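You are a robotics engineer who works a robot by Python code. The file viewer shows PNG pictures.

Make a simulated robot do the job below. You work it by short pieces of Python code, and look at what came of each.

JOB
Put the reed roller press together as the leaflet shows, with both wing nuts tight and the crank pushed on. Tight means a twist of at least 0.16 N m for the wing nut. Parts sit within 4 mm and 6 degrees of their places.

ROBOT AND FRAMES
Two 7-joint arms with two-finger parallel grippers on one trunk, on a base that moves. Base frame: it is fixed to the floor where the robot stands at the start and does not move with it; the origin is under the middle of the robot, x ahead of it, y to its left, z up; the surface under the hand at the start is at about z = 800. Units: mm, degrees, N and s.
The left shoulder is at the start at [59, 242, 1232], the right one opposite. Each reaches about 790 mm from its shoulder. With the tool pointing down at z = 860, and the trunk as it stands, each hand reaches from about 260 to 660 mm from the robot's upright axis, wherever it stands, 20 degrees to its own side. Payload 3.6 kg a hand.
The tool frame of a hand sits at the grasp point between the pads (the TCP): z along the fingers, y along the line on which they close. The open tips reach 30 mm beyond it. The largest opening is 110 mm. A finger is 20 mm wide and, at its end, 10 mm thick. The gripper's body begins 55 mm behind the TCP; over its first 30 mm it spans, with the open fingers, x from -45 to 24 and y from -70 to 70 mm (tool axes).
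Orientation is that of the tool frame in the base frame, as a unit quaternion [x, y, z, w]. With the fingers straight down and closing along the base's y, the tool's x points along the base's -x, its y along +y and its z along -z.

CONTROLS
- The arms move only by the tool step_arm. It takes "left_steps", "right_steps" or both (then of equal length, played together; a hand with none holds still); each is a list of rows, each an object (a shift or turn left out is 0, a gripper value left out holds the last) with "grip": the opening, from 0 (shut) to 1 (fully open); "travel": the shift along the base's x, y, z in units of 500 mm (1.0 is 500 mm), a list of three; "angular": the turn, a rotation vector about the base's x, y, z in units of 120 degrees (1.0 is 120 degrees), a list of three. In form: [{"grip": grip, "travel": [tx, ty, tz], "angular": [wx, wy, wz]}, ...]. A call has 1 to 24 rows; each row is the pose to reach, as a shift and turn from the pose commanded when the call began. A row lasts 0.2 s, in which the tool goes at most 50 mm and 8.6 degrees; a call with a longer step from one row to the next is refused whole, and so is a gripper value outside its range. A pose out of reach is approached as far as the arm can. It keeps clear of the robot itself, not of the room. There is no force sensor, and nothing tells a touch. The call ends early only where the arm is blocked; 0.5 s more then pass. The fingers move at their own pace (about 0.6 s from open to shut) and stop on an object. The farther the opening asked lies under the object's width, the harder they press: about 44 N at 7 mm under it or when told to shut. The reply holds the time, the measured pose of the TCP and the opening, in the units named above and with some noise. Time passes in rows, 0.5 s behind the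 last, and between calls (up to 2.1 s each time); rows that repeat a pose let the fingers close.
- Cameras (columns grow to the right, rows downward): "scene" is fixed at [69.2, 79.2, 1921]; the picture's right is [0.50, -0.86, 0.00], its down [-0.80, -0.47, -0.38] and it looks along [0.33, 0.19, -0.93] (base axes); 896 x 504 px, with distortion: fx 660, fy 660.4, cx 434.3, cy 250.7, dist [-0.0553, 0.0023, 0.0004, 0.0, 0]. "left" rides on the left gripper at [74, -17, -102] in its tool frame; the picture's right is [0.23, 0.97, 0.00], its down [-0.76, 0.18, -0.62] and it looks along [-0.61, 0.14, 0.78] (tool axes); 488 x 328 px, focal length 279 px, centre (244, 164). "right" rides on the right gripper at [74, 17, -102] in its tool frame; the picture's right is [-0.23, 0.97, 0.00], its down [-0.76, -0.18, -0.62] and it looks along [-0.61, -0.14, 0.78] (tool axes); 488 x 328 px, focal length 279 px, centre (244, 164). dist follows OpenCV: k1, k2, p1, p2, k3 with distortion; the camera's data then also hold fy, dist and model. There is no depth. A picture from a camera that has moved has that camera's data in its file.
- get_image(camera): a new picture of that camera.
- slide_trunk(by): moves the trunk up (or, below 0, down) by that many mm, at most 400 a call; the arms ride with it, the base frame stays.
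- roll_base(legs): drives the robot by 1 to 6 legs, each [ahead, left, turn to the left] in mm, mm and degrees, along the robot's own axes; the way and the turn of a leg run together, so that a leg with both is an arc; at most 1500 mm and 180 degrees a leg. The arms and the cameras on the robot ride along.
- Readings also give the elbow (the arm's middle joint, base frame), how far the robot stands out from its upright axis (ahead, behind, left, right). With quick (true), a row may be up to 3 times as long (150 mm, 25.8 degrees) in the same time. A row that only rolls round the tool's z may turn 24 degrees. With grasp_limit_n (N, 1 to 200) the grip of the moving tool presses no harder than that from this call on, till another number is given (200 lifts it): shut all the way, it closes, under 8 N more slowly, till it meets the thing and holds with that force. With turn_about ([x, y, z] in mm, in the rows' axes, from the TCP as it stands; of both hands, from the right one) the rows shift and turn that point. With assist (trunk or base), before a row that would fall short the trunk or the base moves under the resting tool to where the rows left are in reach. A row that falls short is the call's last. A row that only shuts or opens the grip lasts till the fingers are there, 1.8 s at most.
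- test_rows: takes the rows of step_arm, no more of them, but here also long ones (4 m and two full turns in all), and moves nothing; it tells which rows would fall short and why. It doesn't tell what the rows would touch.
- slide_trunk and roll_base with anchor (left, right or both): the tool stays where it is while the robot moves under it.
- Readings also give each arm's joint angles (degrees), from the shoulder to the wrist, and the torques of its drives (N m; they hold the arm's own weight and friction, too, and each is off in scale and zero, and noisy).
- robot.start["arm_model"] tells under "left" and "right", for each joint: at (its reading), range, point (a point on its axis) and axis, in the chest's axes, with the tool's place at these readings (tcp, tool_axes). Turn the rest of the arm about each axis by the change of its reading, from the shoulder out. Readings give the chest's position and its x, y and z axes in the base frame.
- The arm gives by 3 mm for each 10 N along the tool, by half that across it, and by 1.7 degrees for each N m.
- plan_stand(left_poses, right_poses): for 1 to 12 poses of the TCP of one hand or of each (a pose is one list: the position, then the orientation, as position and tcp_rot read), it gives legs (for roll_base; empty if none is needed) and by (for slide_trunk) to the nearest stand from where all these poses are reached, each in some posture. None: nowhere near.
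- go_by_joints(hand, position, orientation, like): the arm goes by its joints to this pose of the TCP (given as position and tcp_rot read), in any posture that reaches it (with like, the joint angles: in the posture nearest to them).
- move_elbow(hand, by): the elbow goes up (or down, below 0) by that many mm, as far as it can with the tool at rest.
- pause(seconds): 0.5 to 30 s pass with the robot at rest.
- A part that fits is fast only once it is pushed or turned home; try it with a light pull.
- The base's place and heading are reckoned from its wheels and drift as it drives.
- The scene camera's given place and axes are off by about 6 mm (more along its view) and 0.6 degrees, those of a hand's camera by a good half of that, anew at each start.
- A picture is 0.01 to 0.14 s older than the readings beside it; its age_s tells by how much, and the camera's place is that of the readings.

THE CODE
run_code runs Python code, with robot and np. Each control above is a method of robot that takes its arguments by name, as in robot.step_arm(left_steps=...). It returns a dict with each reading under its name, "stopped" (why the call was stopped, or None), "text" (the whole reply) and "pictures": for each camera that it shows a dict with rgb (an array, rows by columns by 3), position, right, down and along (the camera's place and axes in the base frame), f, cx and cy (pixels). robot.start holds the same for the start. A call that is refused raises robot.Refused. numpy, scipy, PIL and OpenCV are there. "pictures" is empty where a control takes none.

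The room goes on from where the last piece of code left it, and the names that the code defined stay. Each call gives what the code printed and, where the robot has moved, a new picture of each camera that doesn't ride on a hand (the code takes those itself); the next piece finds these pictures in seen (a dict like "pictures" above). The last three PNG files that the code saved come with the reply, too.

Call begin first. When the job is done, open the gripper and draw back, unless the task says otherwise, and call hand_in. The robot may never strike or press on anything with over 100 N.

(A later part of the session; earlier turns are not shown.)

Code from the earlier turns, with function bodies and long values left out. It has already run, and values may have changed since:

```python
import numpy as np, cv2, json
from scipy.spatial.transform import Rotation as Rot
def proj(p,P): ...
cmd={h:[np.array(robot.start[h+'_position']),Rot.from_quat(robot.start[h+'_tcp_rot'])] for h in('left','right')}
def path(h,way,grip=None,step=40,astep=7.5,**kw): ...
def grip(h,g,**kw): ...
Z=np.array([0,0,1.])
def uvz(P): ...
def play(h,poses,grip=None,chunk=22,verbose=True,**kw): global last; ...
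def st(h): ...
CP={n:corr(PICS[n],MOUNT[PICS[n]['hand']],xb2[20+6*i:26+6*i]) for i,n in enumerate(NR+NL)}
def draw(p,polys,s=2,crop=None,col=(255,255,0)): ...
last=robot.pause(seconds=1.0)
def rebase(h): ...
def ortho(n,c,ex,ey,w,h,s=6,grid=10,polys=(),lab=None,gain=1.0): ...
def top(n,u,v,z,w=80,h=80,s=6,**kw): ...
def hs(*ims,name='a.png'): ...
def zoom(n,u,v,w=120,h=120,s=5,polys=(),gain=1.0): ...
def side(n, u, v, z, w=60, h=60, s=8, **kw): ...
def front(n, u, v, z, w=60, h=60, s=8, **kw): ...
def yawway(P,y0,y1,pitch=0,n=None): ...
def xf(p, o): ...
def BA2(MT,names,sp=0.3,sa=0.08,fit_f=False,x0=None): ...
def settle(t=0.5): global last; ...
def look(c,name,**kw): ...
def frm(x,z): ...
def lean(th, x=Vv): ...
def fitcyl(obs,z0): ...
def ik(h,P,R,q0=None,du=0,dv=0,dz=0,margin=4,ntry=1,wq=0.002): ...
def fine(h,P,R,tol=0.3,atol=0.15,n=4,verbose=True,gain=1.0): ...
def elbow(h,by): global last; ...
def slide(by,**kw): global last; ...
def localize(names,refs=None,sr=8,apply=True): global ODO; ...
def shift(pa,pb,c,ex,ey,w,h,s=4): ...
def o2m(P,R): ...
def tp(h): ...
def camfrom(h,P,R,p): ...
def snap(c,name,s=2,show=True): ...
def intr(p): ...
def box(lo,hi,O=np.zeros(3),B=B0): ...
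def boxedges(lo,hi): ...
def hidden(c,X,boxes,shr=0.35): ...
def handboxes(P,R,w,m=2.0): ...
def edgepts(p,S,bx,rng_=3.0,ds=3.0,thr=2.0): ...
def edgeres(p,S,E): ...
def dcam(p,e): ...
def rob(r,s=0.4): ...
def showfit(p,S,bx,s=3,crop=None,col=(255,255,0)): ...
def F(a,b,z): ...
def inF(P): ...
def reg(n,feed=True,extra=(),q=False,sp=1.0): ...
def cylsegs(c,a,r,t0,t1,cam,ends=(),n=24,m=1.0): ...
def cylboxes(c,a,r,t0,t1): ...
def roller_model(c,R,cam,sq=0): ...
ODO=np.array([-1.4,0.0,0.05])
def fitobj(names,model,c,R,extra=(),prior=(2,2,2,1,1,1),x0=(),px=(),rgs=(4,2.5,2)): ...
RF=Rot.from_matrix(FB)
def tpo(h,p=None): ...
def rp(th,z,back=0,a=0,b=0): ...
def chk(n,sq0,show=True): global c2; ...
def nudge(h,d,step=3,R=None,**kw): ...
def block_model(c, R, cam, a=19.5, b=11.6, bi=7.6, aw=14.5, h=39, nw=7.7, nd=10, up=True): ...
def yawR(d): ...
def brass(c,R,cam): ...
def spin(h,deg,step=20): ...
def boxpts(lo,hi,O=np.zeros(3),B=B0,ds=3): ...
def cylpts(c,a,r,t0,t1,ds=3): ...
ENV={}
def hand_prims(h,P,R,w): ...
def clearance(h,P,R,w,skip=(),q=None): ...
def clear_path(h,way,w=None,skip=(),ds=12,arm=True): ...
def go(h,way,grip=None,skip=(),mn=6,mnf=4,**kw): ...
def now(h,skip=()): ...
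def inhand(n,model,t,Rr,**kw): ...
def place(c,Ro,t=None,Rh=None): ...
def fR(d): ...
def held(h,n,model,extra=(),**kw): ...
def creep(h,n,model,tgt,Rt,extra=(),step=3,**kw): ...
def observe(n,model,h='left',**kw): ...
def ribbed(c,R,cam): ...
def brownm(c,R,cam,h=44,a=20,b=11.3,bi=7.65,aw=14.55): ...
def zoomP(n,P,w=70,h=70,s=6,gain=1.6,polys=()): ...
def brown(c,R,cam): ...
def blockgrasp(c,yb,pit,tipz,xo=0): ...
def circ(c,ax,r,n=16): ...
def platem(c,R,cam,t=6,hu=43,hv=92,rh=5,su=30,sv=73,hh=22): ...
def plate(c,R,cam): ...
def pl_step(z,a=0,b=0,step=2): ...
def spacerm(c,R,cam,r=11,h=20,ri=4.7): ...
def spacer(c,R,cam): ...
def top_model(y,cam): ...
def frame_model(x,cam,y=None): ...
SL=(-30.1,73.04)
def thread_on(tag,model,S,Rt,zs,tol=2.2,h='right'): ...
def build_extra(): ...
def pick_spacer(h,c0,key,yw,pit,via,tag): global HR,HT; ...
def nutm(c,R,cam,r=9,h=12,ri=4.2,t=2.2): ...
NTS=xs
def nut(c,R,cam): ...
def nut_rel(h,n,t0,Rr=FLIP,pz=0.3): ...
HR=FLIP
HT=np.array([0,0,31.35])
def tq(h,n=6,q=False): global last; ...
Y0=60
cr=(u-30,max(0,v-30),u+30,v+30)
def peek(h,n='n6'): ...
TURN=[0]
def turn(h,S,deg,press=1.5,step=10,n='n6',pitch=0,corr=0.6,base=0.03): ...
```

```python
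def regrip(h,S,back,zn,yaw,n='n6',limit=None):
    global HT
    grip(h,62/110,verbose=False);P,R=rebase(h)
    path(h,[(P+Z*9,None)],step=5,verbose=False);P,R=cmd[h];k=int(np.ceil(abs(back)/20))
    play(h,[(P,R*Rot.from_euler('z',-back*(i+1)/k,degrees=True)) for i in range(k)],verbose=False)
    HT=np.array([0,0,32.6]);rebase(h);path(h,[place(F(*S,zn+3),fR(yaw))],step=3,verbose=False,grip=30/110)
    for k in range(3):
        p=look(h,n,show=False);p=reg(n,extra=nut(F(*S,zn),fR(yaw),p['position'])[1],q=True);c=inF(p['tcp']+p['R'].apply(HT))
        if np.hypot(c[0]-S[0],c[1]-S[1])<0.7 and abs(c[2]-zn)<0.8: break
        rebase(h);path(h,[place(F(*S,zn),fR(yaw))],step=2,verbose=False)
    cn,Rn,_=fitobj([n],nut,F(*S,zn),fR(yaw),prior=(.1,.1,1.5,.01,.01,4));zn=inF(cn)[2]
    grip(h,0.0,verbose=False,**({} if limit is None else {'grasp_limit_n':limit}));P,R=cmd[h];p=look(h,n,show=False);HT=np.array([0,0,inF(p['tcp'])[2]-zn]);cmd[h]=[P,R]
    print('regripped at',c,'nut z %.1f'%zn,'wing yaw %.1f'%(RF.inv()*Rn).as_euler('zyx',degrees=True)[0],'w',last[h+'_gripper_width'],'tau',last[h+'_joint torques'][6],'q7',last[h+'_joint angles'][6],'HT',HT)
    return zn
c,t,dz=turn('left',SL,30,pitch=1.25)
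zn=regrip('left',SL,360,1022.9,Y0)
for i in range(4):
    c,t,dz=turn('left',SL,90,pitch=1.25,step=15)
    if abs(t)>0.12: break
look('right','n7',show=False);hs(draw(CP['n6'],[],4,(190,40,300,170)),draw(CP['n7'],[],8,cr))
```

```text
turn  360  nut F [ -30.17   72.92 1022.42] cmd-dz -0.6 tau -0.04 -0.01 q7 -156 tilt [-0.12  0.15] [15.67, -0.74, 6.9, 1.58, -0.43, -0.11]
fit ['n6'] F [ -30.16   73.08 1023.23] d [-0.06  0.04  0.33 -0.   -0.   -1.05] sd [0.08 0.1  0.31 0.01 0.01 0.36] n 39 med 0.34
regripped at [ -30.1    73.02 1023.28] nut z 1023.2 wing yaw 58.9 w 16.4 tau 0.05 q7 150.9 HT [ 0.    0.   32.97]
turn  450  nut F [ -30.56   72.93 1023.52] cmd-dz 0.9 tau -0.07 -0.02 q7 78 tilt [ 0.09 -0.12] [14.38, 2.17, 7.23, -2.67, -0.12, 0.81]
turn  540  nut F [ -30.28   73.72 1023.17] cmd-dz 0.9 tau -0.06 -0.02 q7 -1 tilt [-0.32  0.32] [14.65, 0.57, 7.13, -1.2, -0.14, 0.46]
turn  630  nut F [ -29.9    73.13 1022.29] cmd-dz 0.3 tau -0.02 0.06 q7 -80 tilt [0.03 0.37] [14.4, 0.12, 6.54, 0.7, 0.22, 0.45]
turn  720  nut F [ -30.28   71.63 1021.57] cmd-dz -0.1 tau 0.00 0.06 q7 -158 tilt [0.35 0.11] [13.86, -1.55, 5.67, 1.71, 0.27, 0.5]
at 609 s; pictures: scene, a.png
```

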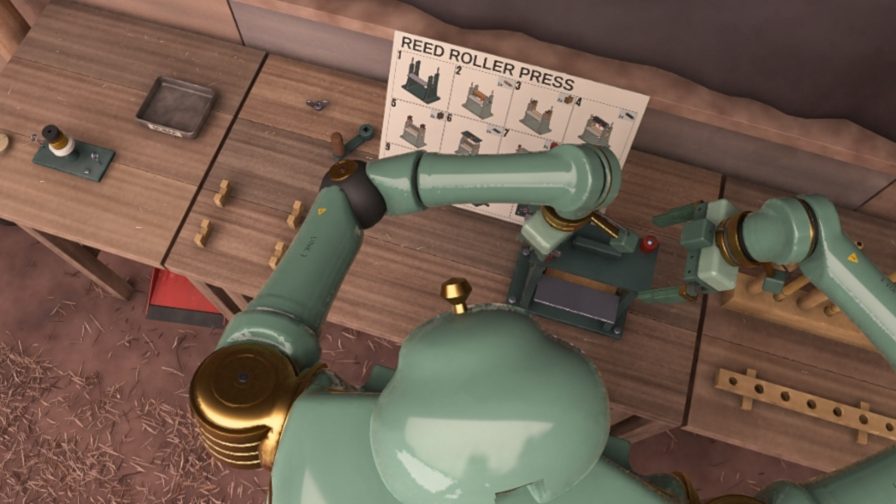

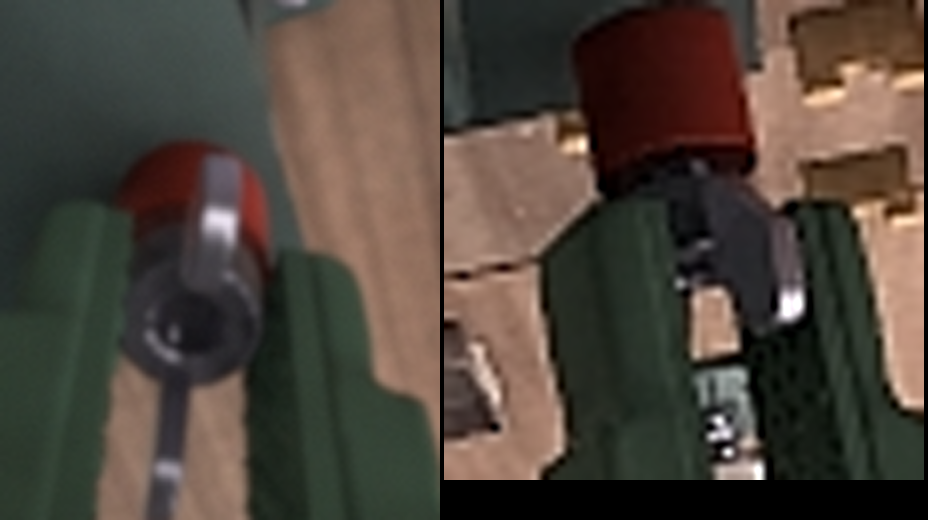

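```python
def stroke(h,S,zn,yaw,steps,thr=0.11,limit=None,back=360,base=0.03):
    zn=regrip(h,S,back,zn,yaw,limit=limit);tot=0
    for d in steps:
        c,t,dz=turn(h,S,d,pitch=1.25,step=15,base=base);tot+=d
        if t>thr: break
    return zn-1.25*tot/360,tot,t
zn,tot,t=stroke('left',SL,1021.8,Y0-3,[90]*4)
if tot==360 and t<0.11: zn,tot,t=stroke('left',SL,zn,Y0-5,[60]*6)
look('right','n7',show=False);hs(draw(CP['n6'],[],4,(190,40,300,170)),draw(CP['n7'],[],8,cr))
```

```text
fit ['n6'] F [ -30.17   73.08 1021.84] d [-0.07  0.04  0.04 -0.   -0.    3.63] sd [0.07 0.09 0.28 0.01 0.01 0.36] n 46 med 0.26
regripped at [ -29.54   72.99 1020.93] nut z 1021.8 wing yaw 60.6 w 16.7 tau 0.04 q7 150.6 HT [ 0.    0.   32.26]
turn  810  nut F [ -31.06   73.35 1023.58] cmd-dz 1.7 tau -0.06 -0.01 q7 77 tilt [0.13 0.47] [15.35, 1.44, 7.73, -2.45, -0.04, 0.67]
turn  900  nut F [ -29.94   74.16 1022.94] cmd-dz 1.4 tau -0.06 -0.03 q7 -2 tilt [0.37 0.32] [13.59, -1.14, 7.91, 0.49, 0.65, 1.42]
turn  990  nut F [ -29.72   72.9  1021.83] cmd-dz 0.6 tau -0.06 0.00 q7 -82 tilt [0.05 0.02] [13.75, -0.51, 6.43, 1.23, 0.49, 0.58]
turn 1080  nut F [ -30.47   72.3  1021.63] cmd-dz 0.7 tau 0.03 0.05 q7 -159 tilt [-0.13  0.15] [14.74, -1.55, 6.58, 2.07, 0.16, 0.48]
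fit ['n6'] F [ -30.09   73.04 1020.59] d [ 0.01  0.   -0.01  0.    0.    3.51] sd [0.07 0.09 0.28 0.01 0.01 0.52] n 36 med 0.21
regripped at [ -30.05   73.13 1020.43] nut z 1020.6 wing yaw 58.5 w 15.7 tau 0.03 q7 148.6 HT [ 0.    0.   31.63]
turn 1140  nut F [ -31.85   72.87 1022.81] cmd-dz 1.6 tau -0.07 -0.06 q7 100 tilt [ 0.01 -0.09] [14.74, 2.82, 6.48, -4.13, -0.48, 0.33]
turn 1200  nut F [ -30.93   74.46 1021.19] cmd-dz 0.2 tau -0.05 -0.01 q7 48 tilt [-0.15  0.33] [15.57, 1.48, 7.58, -2.3, -0.29, 0.38]
turn 1260  nut F [ -29.52   74.38 1021.25] cmd-dz 0.5 tau -0.04 -0.02 q7 -5 tilt [0.05 0.67] [15.24, 0.04, 7.99, -0.38, 0.25, 0.57]
turn 1320  nut F [ -28.9    73.22 1021.1 ] cmd-dz 0.5 tau 0.04 -0.03 q7 -58 tilt [0.46 0.58] [15.07, -0.44, 7.58, 0.92, 0.61, 0.56]
turn 1380  nut F [ -29.76   71.55 1021.97] cmd-dz 1.6 tau -0.05 -0.02 q7 -110 tilt [0.48 0.25] [14.14, 0.65, 6.0, 1.03, 0.23, -0.03]
turn 1440  nut F [ -30.58   72.06 1020.12] cmd-dz -0.0 tau -0.05 0.01 q7 -159 tilt [0.47 0.34] [14.89, -0.79, 6.06, 2.07, 0.21, 0.2]
at 650 s; pictures: scene, a.png
```

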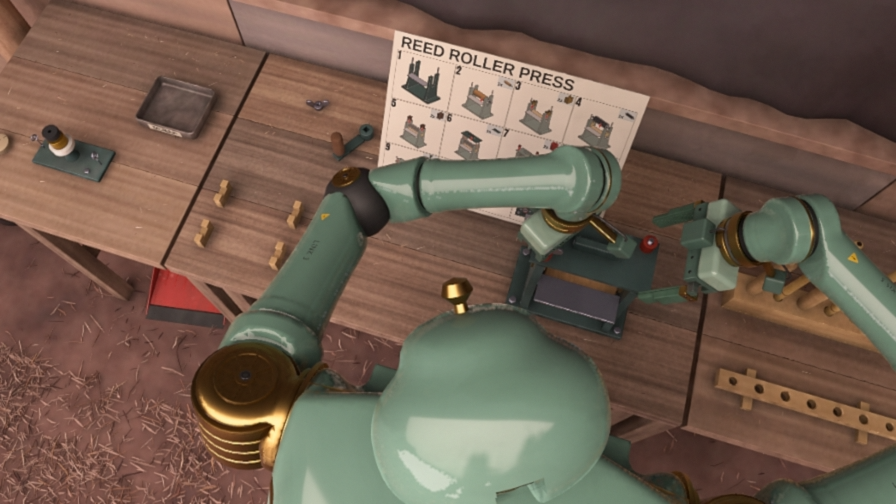

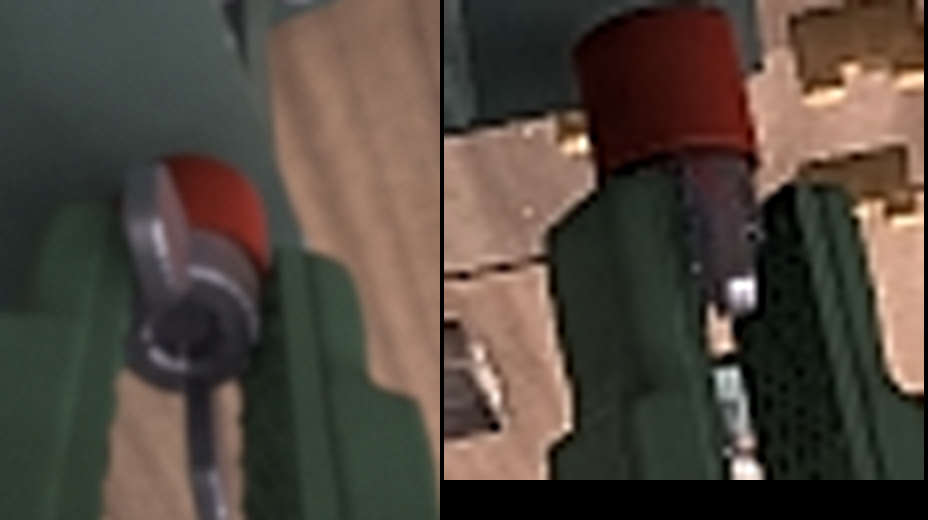

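```python
import inspect
print(st('left'),st('right'))
print(TURN)
```

```text
left t 649.6 uvz [ 486.35   -3.83 1051.9 ] err [ 0.5  -1.99  0.12] rerr [-0.12 -0.31  0.19] w 15.7 q [73.2, 4.6, -65.3, 97.4, 130.8, -151.1, -159.0]
right t 649.6 uvz [ 503.48 -159.65 1074.1 ] err [ 1.54  0.47 -0.41] rerr [ 0.11  0.03 -0.14] w 110.0 q [92.5, 60.3, -87.8, 114.8, -93.0, 75.8, 118.6]
None None
[1440]
at 650 s; pictures: none, as the robot has not moved
```

```python
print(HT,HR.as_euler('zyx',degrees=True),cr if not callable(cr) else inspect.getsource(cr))
p=look('left','n6',show=False);q=look('right','n7',show=False)
import cv2
hs(cv2.resize(p['rgb'],None,fx=2,fy=2,interpolation=cv2.INTER_CUBIC),cv2.resize(q['rgb'],None,fx=2,fy=2,interpolation=cv2.INTER_CUBIC))
```

```text
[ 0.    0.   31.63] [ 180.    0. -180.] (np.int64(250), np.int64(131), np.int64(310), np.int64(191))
at 651 s; pictures: scene, a.png
```

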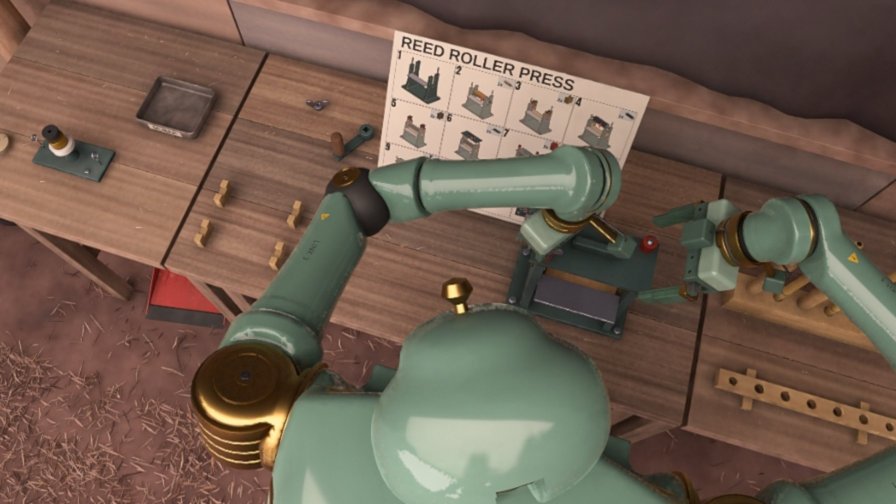

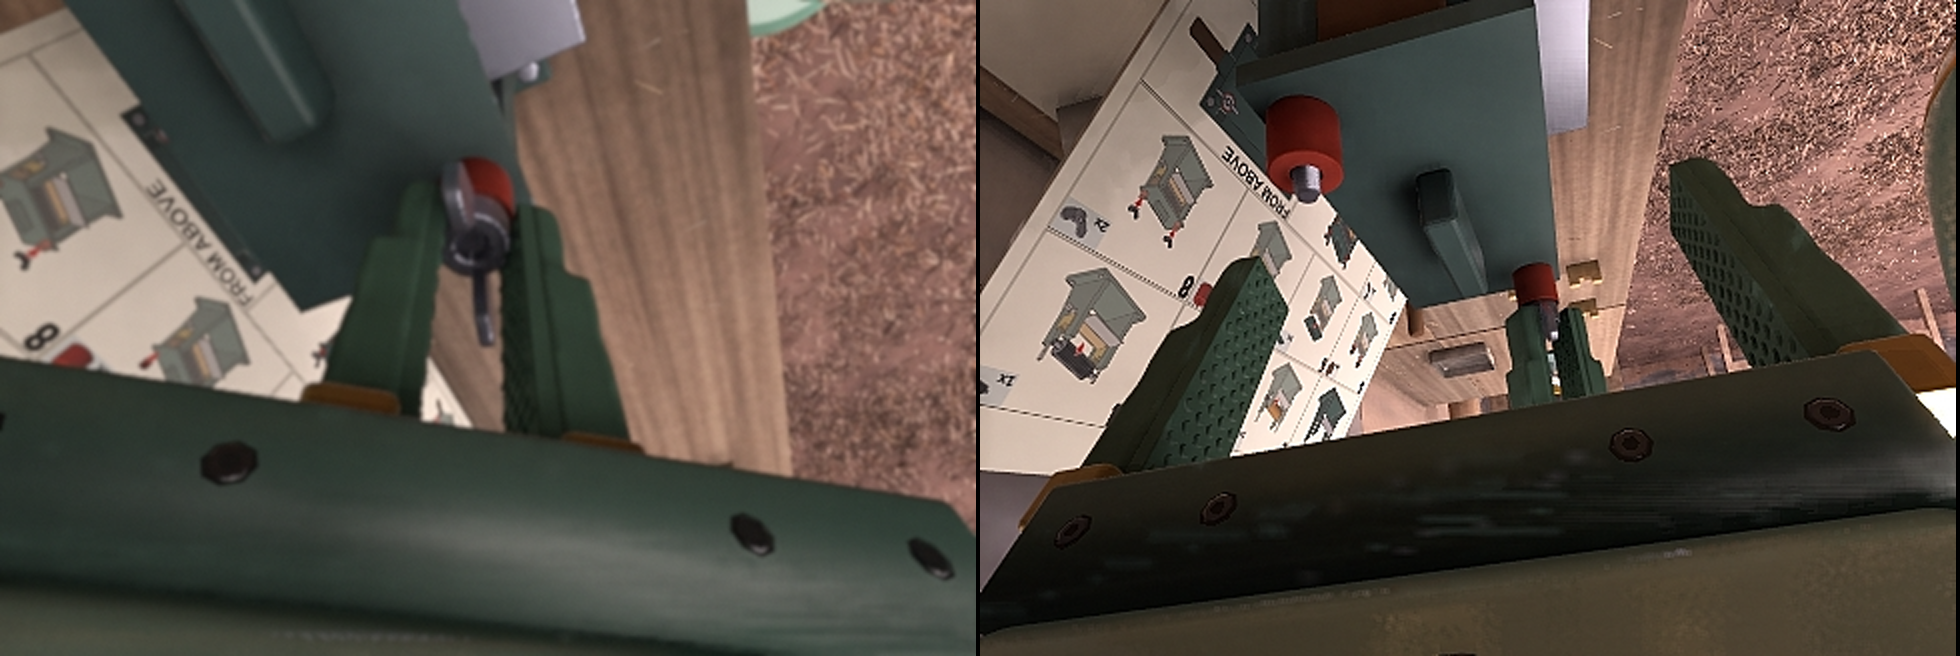

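```python
p=reg('n6',extra=nut(F(*SL,1019.3),fR(75),CP['n6']['position'])[1],feed=False)
print('tool yaw',(RF.inv()*p['R']*HR).as_euler('zyx',degrees=True))
ims=[]
for y0 in (60,70,80):
    cn,Rn,_=fitobj(['n6'],nut,F(*SL,1019.3),fR(y0),prior=(.1,.1,1.5,.01,.01,15),rgs=(5,4,2.5,2))
    print(y0,(RF.inv()*Rn).as_euler('zyx',degrees=True))
    S_,bx=fitobj.m(p);ims.append(showfit(p,S_,bx,s=5,crop=(195,65,285,185)))
ims.append(zoomP('n7',F(*SL,1019.3),60,70,8,gain=2))
hs(*ims)
tq('left')
```

```text
reg n6 [ 1.37  1.03 -0.65  0.02  0.01  0.  ] sd [0.19 0.61 0.22] n 115 med 0.23 tcp F [ -30.82   72.29 1051.74]
tool yaw [55.46 -0.51  0.21]
fit ['n6'] F [ -30.11   73.04 1019.14] d [-0.01  0.   -0.16 -0.   -0.    0.35] sd [0.09 0.1  0.35 0.01 0.01 0.52] n 15 med 0.11
60 [60.35 -0.   -0.  ]
fit ['n6'] F [ -30.12   73.05 1018.98] d [-0.02  0.01 -0.32 -0.   -0.    1.53] sd [0.09 0.1  0.32 0.01 0.01 0.4 ] n 21 med 0.23
70 [71.53 -0.   -0.  ]
fit ['n6'] F [ -30.08   73.02 1019.09] d [ 0.02 -0.02 -0.21  0.    0.   -1.35] sd [0.09 0.1  0.31 0.01 0.01 0.33] n 22 med 0.13
80 [78.65  0.    0.  ]
  tau7 0.023 +- 0.007 q7 -159.0
at 654 s; pictures: scene, a.png
```

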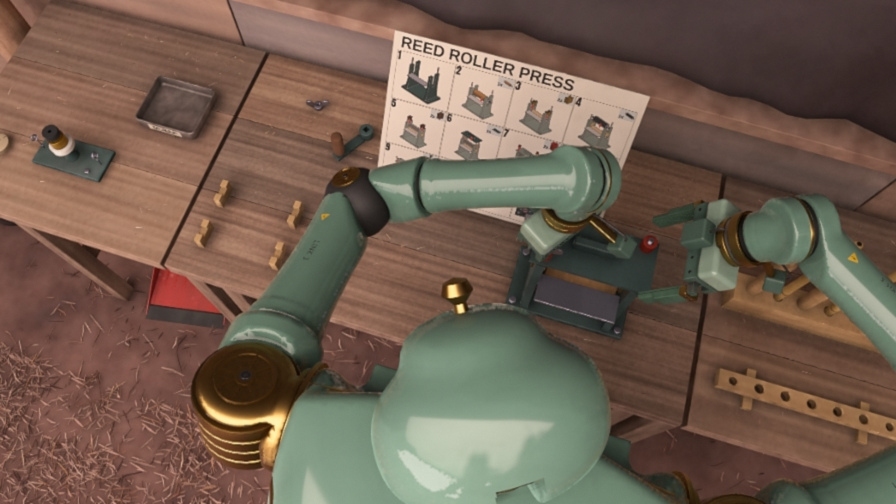

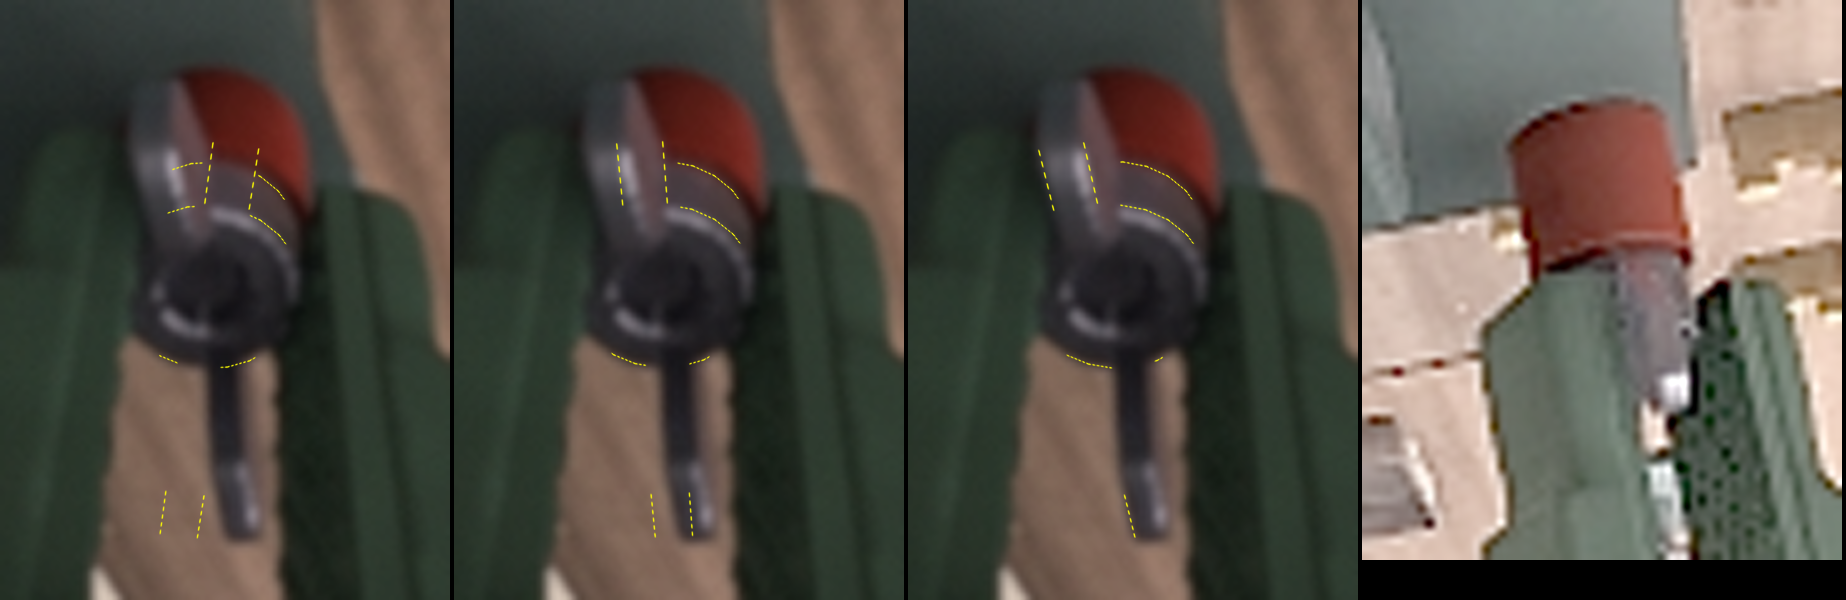

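```python
zn=regrip('left',SL,203,1019.1,78.65-180)
tq('left')
def wing(h,S,zn,n='n6',lag=0):
    P,R=cmd[h];p=look(h,n,show=False);ty=(RF.inv()*p['R']*HR).as_euler('zyx',degrees=True)[0]
    p=reg(n,extra=nut(F(*S,zn),fR(ty+lag),p['position'])[1],q=True,feed=False,sp=0.6);cmd[h]=[P,R]
    import io,contextlib
    best=None
    for l in (0,8,16,24):
        with contextlib.redirect_stdout(io.StringIO()) as so:
            try: cn,Rn,_=fitobj([n],nut,F(*S,zn),fR(ty+l),prior=(.1,.1,1.0,.01,.01,10),rgs=(4,2.5,2))
            except Exception: continue
        s=so.getvalue();nn=int(s.split(' n ')[1].split()[0]);wy=(RF.inv()*Rn).as_euler('zyx',degrees=True)[0]
        if best is None or nn>best[0]: best=(nn,wy,inF(cn)[2],fitobj.m(p))
    im=showfit(p,*best[3],s=3,crop=(195,65,285,185))
    print('  tool yaw %.1f wing %.1f lag %.1f nut z %.1f n %d tcp %s w %.1f'%(ty,best[1],(best[1]-ty+90)%180-90,best[2],best[0],inF(p['tcp']),last[h+'_gripper_width']))
    return im
im0=wing('left',SL,zn);hs(im0,zoomP('n6',F(*SL,1025),90,120,4))
```

```text
fit ['n6'] F [ -30.2    73.05 1017.58] d [-0.1   0.01 -1.52  0.   -0.    0.18] sd [0.08 0.1  0.37 0.01 0.01 0.45] n 36 med 0.44
regripped at [ -29.67   72.53 1018.93] nut z 1017.6 wing yaw -101.2 w 16.7 tau 0.05 q7 14.4 HT [ 0.    0.   34.27]
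  tau7 0.042 +- 0.004 q7 14.4
  tool yaw -101.0 wing -100.6 lag 0.5 nut z 1018.0 n 18 tcp [ -30.54   73.05 1051.61] w 16.7
at 666 s; pictures: scene, a.png
```

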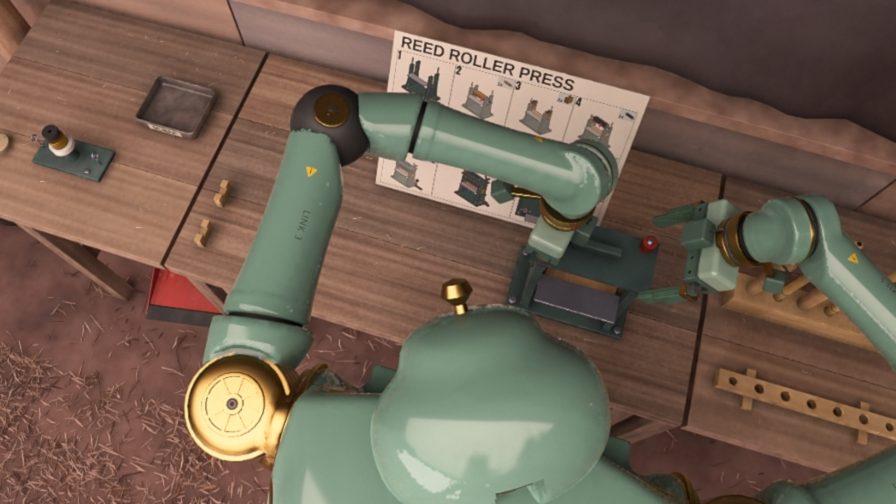

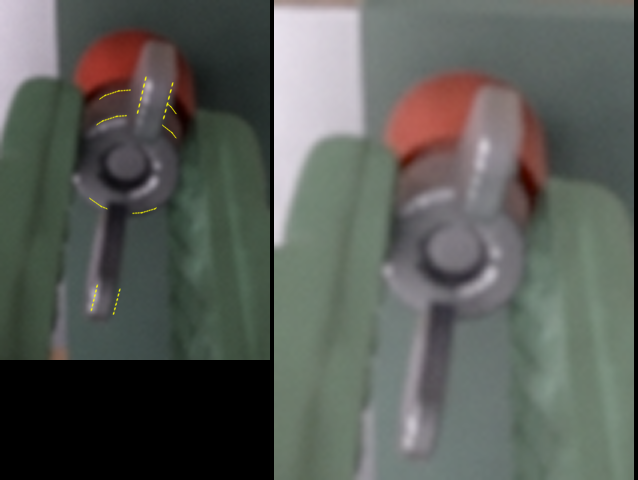

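```python
def tstep(h,deg,k=1):
    global last
    P,R=cmd[h];play(h,[(P,R*Rot.from_euler('z',deg*(i+1)/k,degrees=True)) for i in range(k)],verbose=False);t1=last[h+'_joint torques'][6]
    t=tq(h,2,q=True);print('step',deg,'tau %.2f %.3f'%(t1,t),'q7',last[h+'_joint angles'][6],last[h+'_joint torques']);return t
ims=[]
for i in range(4):
    t=tstep('left',5);ims.append(wing('left',SL,1018.3))
    if abs(t-0.04)>0.25: break
hs(*ims)
```

```text
step 5 tau -0.17 -0.130 q7 10.3 [14.93, 1.82, 6.82, -1.78, -0.42, -0.02, -0.13]
  tool yaw -105.7 wing -104.8 lag 0.9 nut z 1018.4 n 22 tcp [ -30.58   72.97 1051.53] w 16.7
step 5 tau -0.13 -0.065 q7 5.4 [14.85, 1.87, 6.74, -1.65, -0.41, -0.02, -0.06]
  tool yaw -111.1 wing -108.6 lag 2.6 nut z 1018.4 n 22 tcp [ -30.6    72.93 1051.65] w 16.6
step 5 tau -0.05 -0.015 q7 1.3 [14.94, 2.39, 6.54, -1.73, -0.44, -0.15, -0.01]
  tool yaw -116.0 wing -104.1 lag 11.8 nut z 1018.4 n 21 tcp [ -30.89   72.68 1051.65] w 16.6
step 5 tau 0.03 0.040 q7 -3.7 [15.54, 1.23, 7.84, -1.9, -0.53, 0.31, 0.05]
  tool yaw -121.3 wing -103.5 lag 17.8 nut z 1018.3 n 19 tcp [ -30.6    73.   1051.57] w 16.1
at 675 s; pictures: scene, a.png
```

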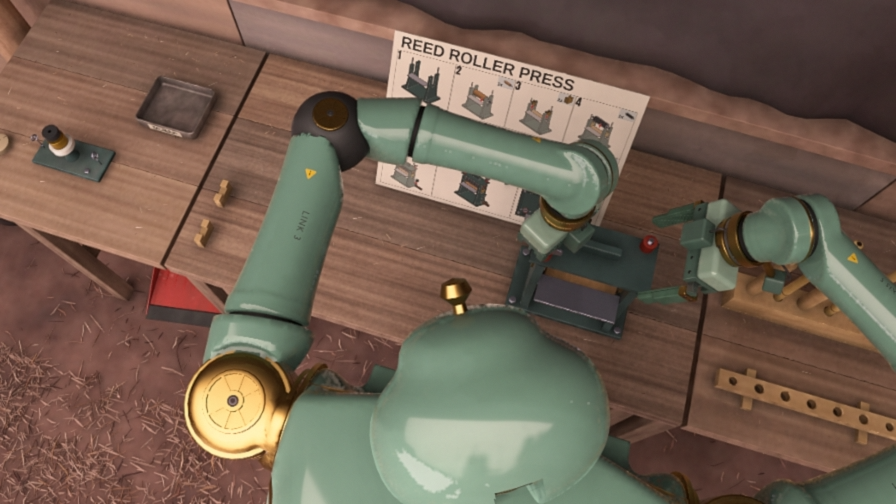

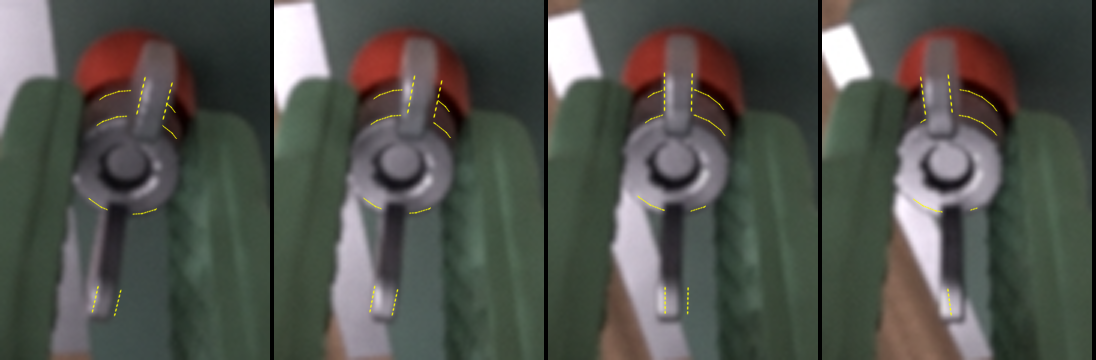

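```python
ims=[]
for d in [4,4,2,2,2,2,2,2]:
    t=tstep('left',d);ims.append(wing('left',SL,1018.3))
    if abs(t-0.04)>0.25: break
hs(*ims[-7:])
```

```text
step 4 tau 0.01 0.040 q7 -7.0 [14.84, 1.64, 6.73, -1.45, -0.35, 0.08, 0.05]
  tool yaw -125.4 wing -120.2 lag 5.2 nut z 1018.6 n 16 tcp [ -30.94   72.71 1051.83] w 15.7
step 4 tau -0.16 -0.105 q7 -10.4 [14.82, 1.19, 6.85, -1.23, -0.34, 0.08, -0.1]
  tool yaw -129.0 wing -102.8 lag 26.2 nut z 1018.4 n 14 tcp [ -30.89   72.9  1051.68] w 15.5
step 2 tau -0.18 -0.165 q7 -11.9 [14.86, 1.55, 6.79, -1.22, -0.44, -0.09, -0.17]
  tool yaw -130.7 wing -124.1 lag 6.6 nut z 1018.1 n 13 tcp [ -30.85   72.83 1051.4 ] w 15.5
step 2 tau -0.21 -0.185 q7 -13.9 [14.94, 1.08, 7.31, -1.37, -0.6, 0.28, -0.17]
  tool yaw -132.8 wing -106.0 lag 26.7 nut z 1018.4 n 15 tcp [ -30.8    72.74 1051.5 ] w 15.5
step 2 tau -0.24 -0.210 q7 -15.5 [14.85, 1.42, 6.79, -1.06, -0.4, -0.09, -0.21]
  tool yaw -134.8 wing -107.2 lag 27.6 nut z 1018.9 n 16 tcp [ -31.03   72.88 1051.68] w 15.6
step 2 tau -0.26 -0.210 q7 -17.5 [14.88, 1.43, 6.81, -1.08, -0.38, -0.11, -0.21]
  tool yaw -136.9 wing -129.0 lag 7.9 nut z 1018.4 n 14 tcp [ -30.96   72.85 1051.62] w 15.6
step 2 tau -0.28 -0.230 q7 -19.0 [15.79, 1.3, 8.02, -1.25, -0.64, 0.12, -0.24]
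  tool yaw -138.6 wing -130.7 lag 7.9 nut z 1018.4 n 13 tcp [ -30.88   72.85 1051.73] w 15.6
at 689 s; pictures: scene, a.png
```

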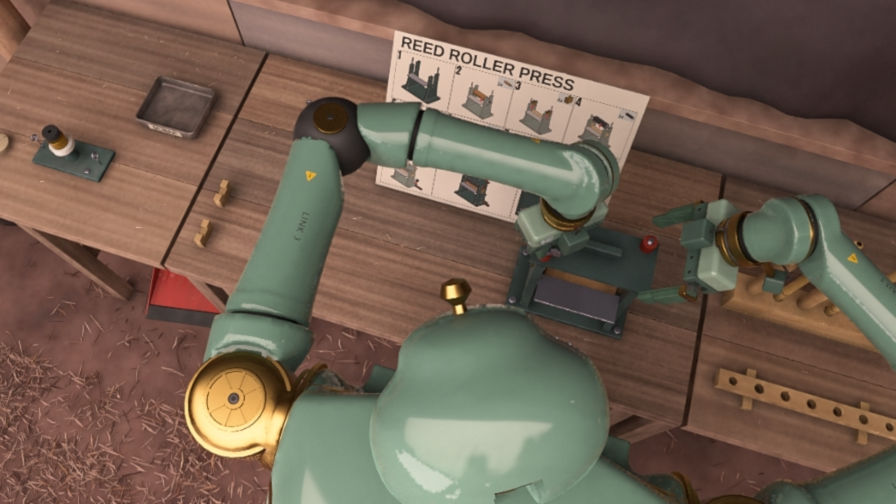

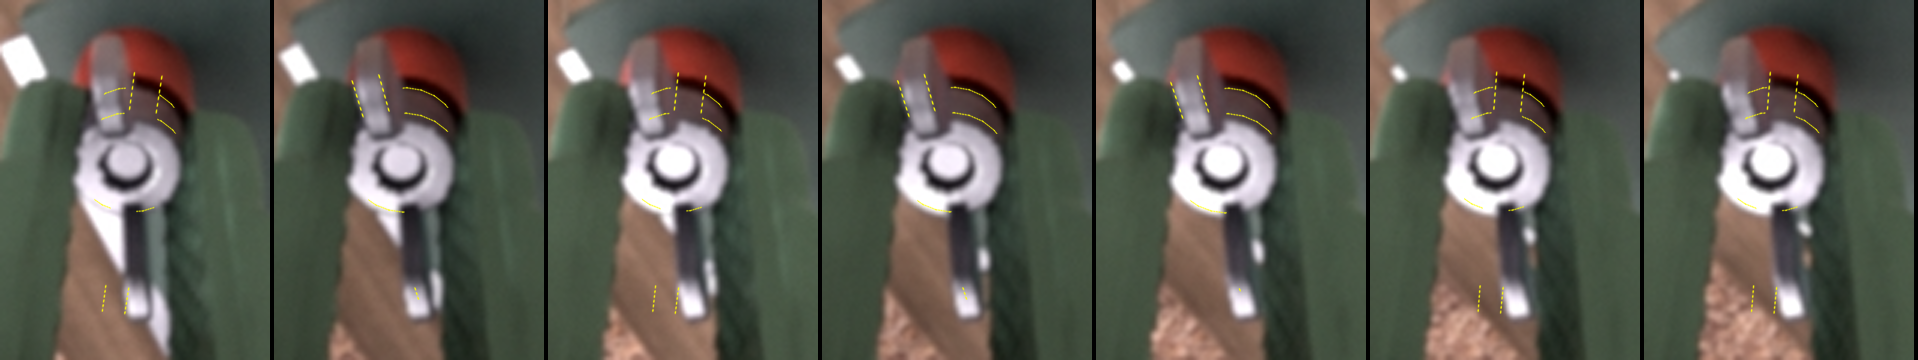

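```python
for d in [2,3]:
    t=tstep('left',d)
im1=wing('left',SL,1018.3)
t=tstep('left',-4)
grip('left',62/110,verbose=False);tq('left')
rebase('left');nudge('left',[0,0,30],step=8)
p=look('left','n6',show=False);p=reg('n6',extra=nut(F(*SL,1018.3),fR(-115),p['position'])[1])
cn,Rn,_=fitobj(['n6'],nut,F(*SL,1018.3),fR(-114),prior=(.1,.1,1.0,.01,.01,10),rgs=(5,4,2.5,2));print((RF.inv()*Rn).as_euler('zyx',degrees=True))
u,v=proj(p,F(*SL,1025))[0].astype(int)
hs(im1,showfit(p,*fitobj.m(p),s=5,crop=(u-45,v-50,u+45,v+50)),cv2.resize(p['rgb'],None,fx=2,fy=2))
```

```text
step 2 tau -0.24 -0.205 q7 -20.7 [15.09, 1.08, 7.45, -1.24, -0.65, 0.17, -0.22]
step 3 tau -0.28 -0.235 q7 -23.5 [16.03, 0.59, 8.03, -1.29, -0.67, 0.13, -0.23]
  tool yaw -143.7 wing -136.1 lag 7.6 nut z 1018.6 n 15 tcp [ -30.99   72.9  1051.86] w 15.6
step -4 tau 0.23 0.200 q7 -20.5 [14.94, 0.99, 7.35, -1.4, -0.48, 0.46, 0.19]
  tau7 0.035 +- 0.005 q7 -19.9
left t 698.6 uvz [ 487.65   -3.51 1081.9 ] err [ 2.94  0.07 -0.39] rerr [ 0.04 -0.2   0.02] w 61.8 q [101.2, 9.7, -91.4, 96.7, 129.8, -107.5, -19.2]
reg n6 [ 0.35  0.98  0.46 -0.    0.    0.08] sd [0.25 0.21 0.26] n 127 med 0.21 tcp F [ -30.81   72.31 1082.56]
fit ['n6'] F [ -30.12   73.05 1018.26] d [-0.02  0.01 -0.04 -0.    0.    0.07] sd [0.09 0.09 0.56 0.01 0.01 0.56] n 24 med 0.37
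[-113.93    0.     -0.  ]
at 699 s; pictures: scene, a.png
```

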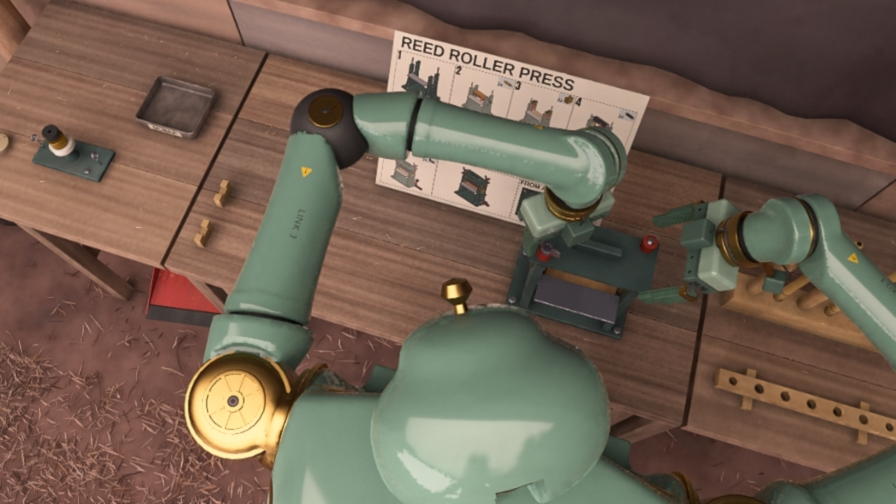

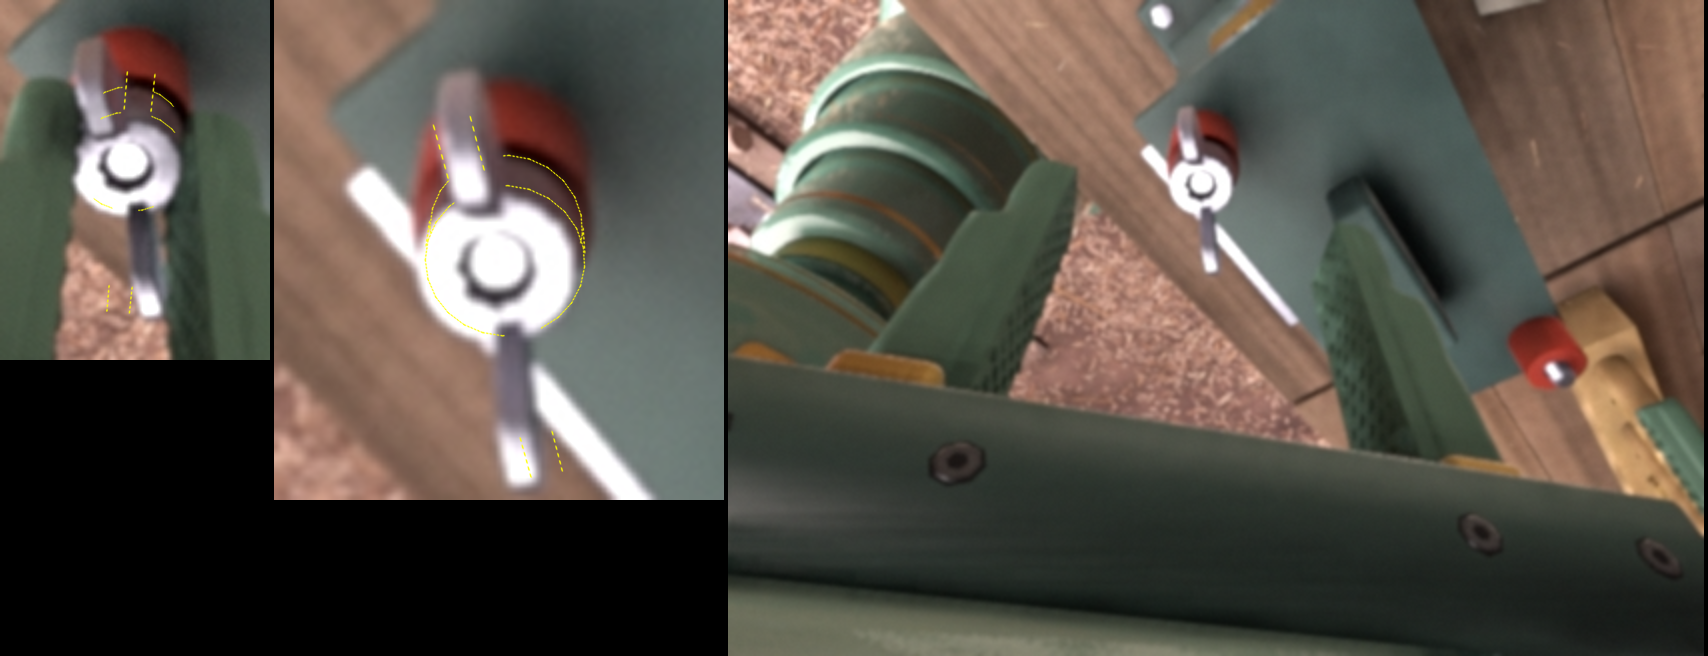

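```python
print({k:(v.shape,uvz(v.min(0)) if 0 else None) for k,v in ENV.items()})
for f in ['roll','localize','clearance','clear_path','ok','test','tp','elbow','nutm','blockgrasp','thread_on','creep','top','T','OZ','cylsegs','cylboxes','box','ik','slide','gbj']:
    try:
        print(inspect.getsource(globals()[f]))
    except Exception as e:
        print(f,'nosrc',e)
print(NTS,ODO)
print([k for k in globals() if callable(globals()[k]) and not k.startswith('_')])
```

```text
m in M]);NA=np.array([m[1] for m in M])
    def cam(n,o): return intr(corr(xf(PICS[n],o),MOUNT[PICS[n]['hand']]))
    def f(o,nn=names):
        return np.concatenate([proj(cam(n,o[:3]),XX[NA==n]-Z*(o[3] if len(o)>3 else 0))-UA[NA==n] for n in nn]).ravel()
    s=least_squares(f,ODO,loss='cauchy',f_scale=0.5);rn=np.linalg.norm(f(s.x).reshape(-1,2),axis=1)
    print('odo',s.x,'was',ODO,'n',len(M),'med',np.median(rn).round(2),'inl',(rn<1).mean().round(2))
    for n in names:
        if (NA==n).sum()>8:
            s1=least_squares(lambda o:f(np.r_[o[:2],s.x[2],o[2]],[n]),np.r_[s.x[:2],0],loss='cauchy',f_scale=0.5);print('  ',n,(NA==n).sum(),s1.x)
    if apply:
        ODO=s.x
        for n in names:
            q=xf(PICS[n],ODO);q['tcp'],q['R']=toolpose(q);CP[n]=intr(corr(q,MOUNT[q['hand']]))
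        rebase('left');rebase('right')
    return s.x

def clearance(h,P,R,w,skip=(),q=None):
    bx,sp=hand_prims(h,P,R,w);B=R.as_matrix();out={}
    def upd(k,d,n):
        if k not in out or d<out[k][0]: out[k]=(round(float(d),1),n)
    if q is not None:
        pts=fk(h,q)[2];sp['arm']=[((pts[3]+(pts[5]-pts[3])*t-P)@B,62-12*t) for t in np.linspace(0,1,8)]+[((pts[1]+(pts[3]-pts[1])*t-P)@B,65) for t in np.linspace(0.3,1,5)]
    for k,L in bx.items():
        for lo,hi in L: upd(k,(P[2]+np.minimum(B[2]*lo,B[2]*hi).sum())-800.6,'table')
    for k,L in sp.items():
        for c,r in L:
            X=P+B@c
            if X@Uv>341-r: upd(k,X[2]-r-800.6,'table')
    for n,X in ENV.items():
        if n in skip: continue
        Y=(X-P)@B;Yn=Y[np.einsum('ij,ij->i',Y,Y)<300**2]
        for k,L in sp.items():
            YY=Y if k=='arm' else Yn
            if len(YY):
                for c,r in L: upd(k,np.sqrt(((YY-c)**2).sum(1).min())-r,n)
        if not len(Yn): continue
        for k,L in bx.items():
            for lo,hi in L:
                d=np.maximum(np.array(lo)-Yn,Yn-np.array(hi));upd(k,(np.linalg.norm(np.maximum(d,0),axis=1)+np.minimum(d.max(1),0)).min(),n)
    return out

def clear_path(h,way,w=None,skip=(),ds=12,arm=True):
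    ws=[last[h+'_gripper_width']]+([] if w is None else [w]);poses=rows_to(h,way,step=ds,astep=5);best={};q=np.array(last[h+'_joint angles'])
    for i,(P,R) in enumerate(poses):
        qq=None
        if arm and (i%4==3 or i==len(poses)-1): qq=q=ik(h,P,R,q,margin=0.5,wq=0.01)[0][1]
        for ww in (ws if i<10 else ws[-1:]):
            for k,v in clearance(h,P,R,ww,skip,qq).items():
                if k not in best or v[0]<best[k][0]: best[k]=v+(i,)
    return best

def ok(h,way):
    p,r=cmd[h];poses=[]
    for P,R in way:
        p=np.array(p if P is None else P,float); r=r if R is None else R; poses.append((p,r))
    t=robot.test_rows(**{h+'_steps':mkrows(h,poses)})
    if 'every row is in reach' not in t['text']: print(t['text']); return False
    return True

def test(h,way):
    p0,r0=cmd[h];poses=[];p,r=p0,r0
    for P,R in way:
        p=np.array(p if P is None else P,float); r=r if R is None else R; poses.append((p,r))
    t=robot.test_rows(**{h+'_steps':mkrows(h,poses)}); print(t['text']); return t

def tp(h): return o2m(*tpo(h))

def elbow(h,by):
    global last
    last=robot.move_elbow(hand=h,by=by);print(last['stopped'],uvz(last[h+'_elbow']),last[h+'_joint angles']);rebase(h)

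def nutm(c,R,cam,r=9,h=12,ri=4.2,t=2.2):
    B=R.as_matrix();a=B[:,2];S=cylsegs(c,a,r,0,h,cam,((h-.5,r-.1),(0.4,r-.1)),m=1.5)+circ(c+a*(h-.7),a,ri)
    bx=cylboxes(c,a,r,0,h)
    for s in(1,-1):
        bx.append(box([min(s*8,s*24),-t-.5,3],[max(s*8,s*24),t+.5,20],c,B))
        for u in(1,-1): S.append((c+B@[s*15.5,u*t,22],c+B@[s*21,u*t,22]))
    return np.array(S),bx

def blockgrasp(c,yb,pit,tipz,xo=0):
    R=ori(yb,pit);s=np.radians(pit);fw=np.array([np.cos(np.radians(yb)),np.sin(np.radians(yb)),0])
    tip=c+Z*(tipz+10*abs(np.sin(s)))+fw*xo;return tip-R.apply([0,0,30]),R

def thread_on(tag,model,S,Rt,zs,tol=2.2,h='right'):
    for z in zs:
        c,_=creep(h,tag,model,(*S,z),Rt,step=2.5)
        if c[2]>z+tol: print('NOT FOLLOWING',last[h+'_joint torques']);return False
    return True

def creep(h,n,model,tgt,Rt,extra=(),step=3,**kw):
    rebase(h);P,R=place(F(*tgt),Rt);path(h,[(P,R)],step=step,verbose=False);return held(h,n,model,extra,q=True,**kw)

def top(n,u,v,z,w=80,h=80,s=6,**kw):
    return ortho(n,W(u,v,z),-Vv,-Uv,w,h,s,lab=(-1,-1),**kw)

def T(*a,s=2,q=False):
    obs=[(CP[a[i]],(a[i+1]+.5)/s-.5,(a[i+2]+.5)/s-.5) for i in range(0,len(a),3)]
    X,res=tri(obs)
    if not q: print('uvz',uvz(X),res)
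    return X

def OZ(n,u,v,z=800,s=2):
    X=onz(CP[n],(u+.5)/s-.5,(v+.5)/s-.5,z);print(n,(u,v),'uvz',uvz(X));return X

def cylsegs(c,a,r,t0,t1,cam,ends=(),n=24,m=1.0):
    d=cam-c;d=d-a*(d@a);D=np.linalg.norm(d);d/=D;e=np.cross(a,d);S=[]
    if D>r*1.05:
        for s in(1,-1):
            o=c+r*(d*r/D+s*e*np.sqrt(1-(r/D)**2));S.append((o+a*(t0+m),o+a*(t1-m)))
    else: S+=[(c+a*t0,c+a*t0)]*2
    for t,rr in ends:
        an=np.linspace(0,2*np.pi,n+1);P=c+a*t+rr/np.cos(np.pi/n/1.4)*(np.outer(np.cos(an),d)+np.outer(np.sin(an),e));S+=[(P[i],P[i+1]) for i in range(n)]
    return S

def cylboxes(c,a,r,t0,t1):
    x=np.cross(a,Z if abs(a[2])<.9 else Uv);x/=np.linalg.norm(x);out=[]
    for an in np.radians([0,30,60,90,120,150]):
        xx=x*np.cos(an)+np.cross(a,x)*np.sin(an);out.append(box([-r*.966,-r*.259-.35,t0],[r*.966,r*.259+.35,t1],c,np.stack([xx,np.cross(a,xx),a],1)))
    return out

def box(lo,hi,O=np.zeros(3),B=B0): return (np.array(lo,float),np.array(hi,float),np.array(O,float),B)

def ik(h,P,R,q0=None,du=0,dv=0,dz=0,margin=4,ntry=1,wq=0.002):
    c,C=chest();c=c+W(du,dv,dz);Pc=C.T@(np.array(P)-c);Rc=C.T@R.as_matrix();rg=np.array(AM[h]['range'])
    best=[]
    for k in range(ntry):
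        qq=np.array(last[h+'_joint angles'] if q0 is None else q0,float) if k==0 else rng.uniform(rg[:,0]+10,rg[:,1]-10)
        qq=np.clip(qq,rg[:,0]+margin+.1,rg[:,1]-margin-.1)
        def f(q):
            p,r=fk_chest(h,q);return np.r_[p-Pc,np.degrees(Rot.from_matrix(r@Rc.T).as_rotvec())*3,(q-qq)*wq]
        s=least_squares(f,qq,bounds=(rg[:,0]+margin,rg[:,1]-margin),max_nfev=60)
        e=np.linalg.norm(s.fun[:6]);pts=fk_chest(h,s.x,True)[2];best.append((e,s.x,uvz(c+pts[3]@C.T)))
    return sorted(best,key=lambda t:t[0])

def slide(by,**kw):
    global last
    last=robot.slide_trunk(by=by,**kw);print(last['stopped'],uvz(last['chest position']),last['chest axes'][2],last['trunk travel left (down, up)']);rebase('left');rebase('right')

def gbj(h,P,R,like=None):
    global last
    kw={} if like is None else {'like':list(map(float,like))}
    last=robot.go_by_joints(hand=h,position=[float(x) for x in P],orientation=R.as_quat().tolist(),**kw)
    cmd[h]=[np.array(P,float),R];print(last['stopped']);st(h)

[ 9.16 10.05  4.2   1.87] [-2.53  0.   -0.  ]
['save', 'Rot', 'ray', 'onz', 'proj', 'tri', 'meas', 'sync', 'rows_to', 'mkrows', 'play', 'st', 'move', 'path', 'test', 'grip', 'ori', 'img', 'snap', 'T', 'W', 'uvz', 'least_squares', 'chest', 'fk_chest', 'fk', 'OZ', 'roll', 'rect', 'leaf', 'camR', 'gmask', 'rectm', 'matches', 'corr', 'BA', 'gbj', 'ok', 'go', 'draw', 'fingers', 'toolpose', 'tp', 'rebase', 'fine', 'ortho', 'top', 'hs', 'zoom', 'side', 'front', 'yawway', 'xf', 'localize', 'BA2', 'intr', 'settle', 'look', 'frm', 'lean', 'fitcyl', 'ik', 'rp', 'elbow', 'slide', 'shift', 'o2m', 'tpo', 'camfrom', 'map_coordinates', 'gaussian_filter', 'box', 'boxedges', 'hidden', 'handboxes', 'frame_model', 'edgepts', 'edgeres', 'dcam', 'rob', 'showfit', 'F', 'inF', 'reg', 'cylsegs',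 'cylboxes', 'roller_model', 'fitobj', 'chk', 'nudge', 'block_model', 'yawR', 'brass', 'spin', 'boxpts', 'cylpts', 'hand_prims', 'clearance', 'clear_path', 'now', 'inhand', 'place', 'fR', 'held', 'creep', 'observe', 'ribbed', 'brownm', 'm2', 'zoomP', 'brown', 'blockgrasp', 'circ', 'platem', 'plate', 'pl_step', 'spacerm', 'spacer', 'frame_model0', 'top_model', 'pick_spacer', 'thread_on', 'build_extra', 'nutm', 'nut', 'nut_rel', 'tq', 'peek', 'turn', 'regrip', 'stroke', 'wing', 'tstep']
at 699 s; pictures: none, as the robot has not moved
```

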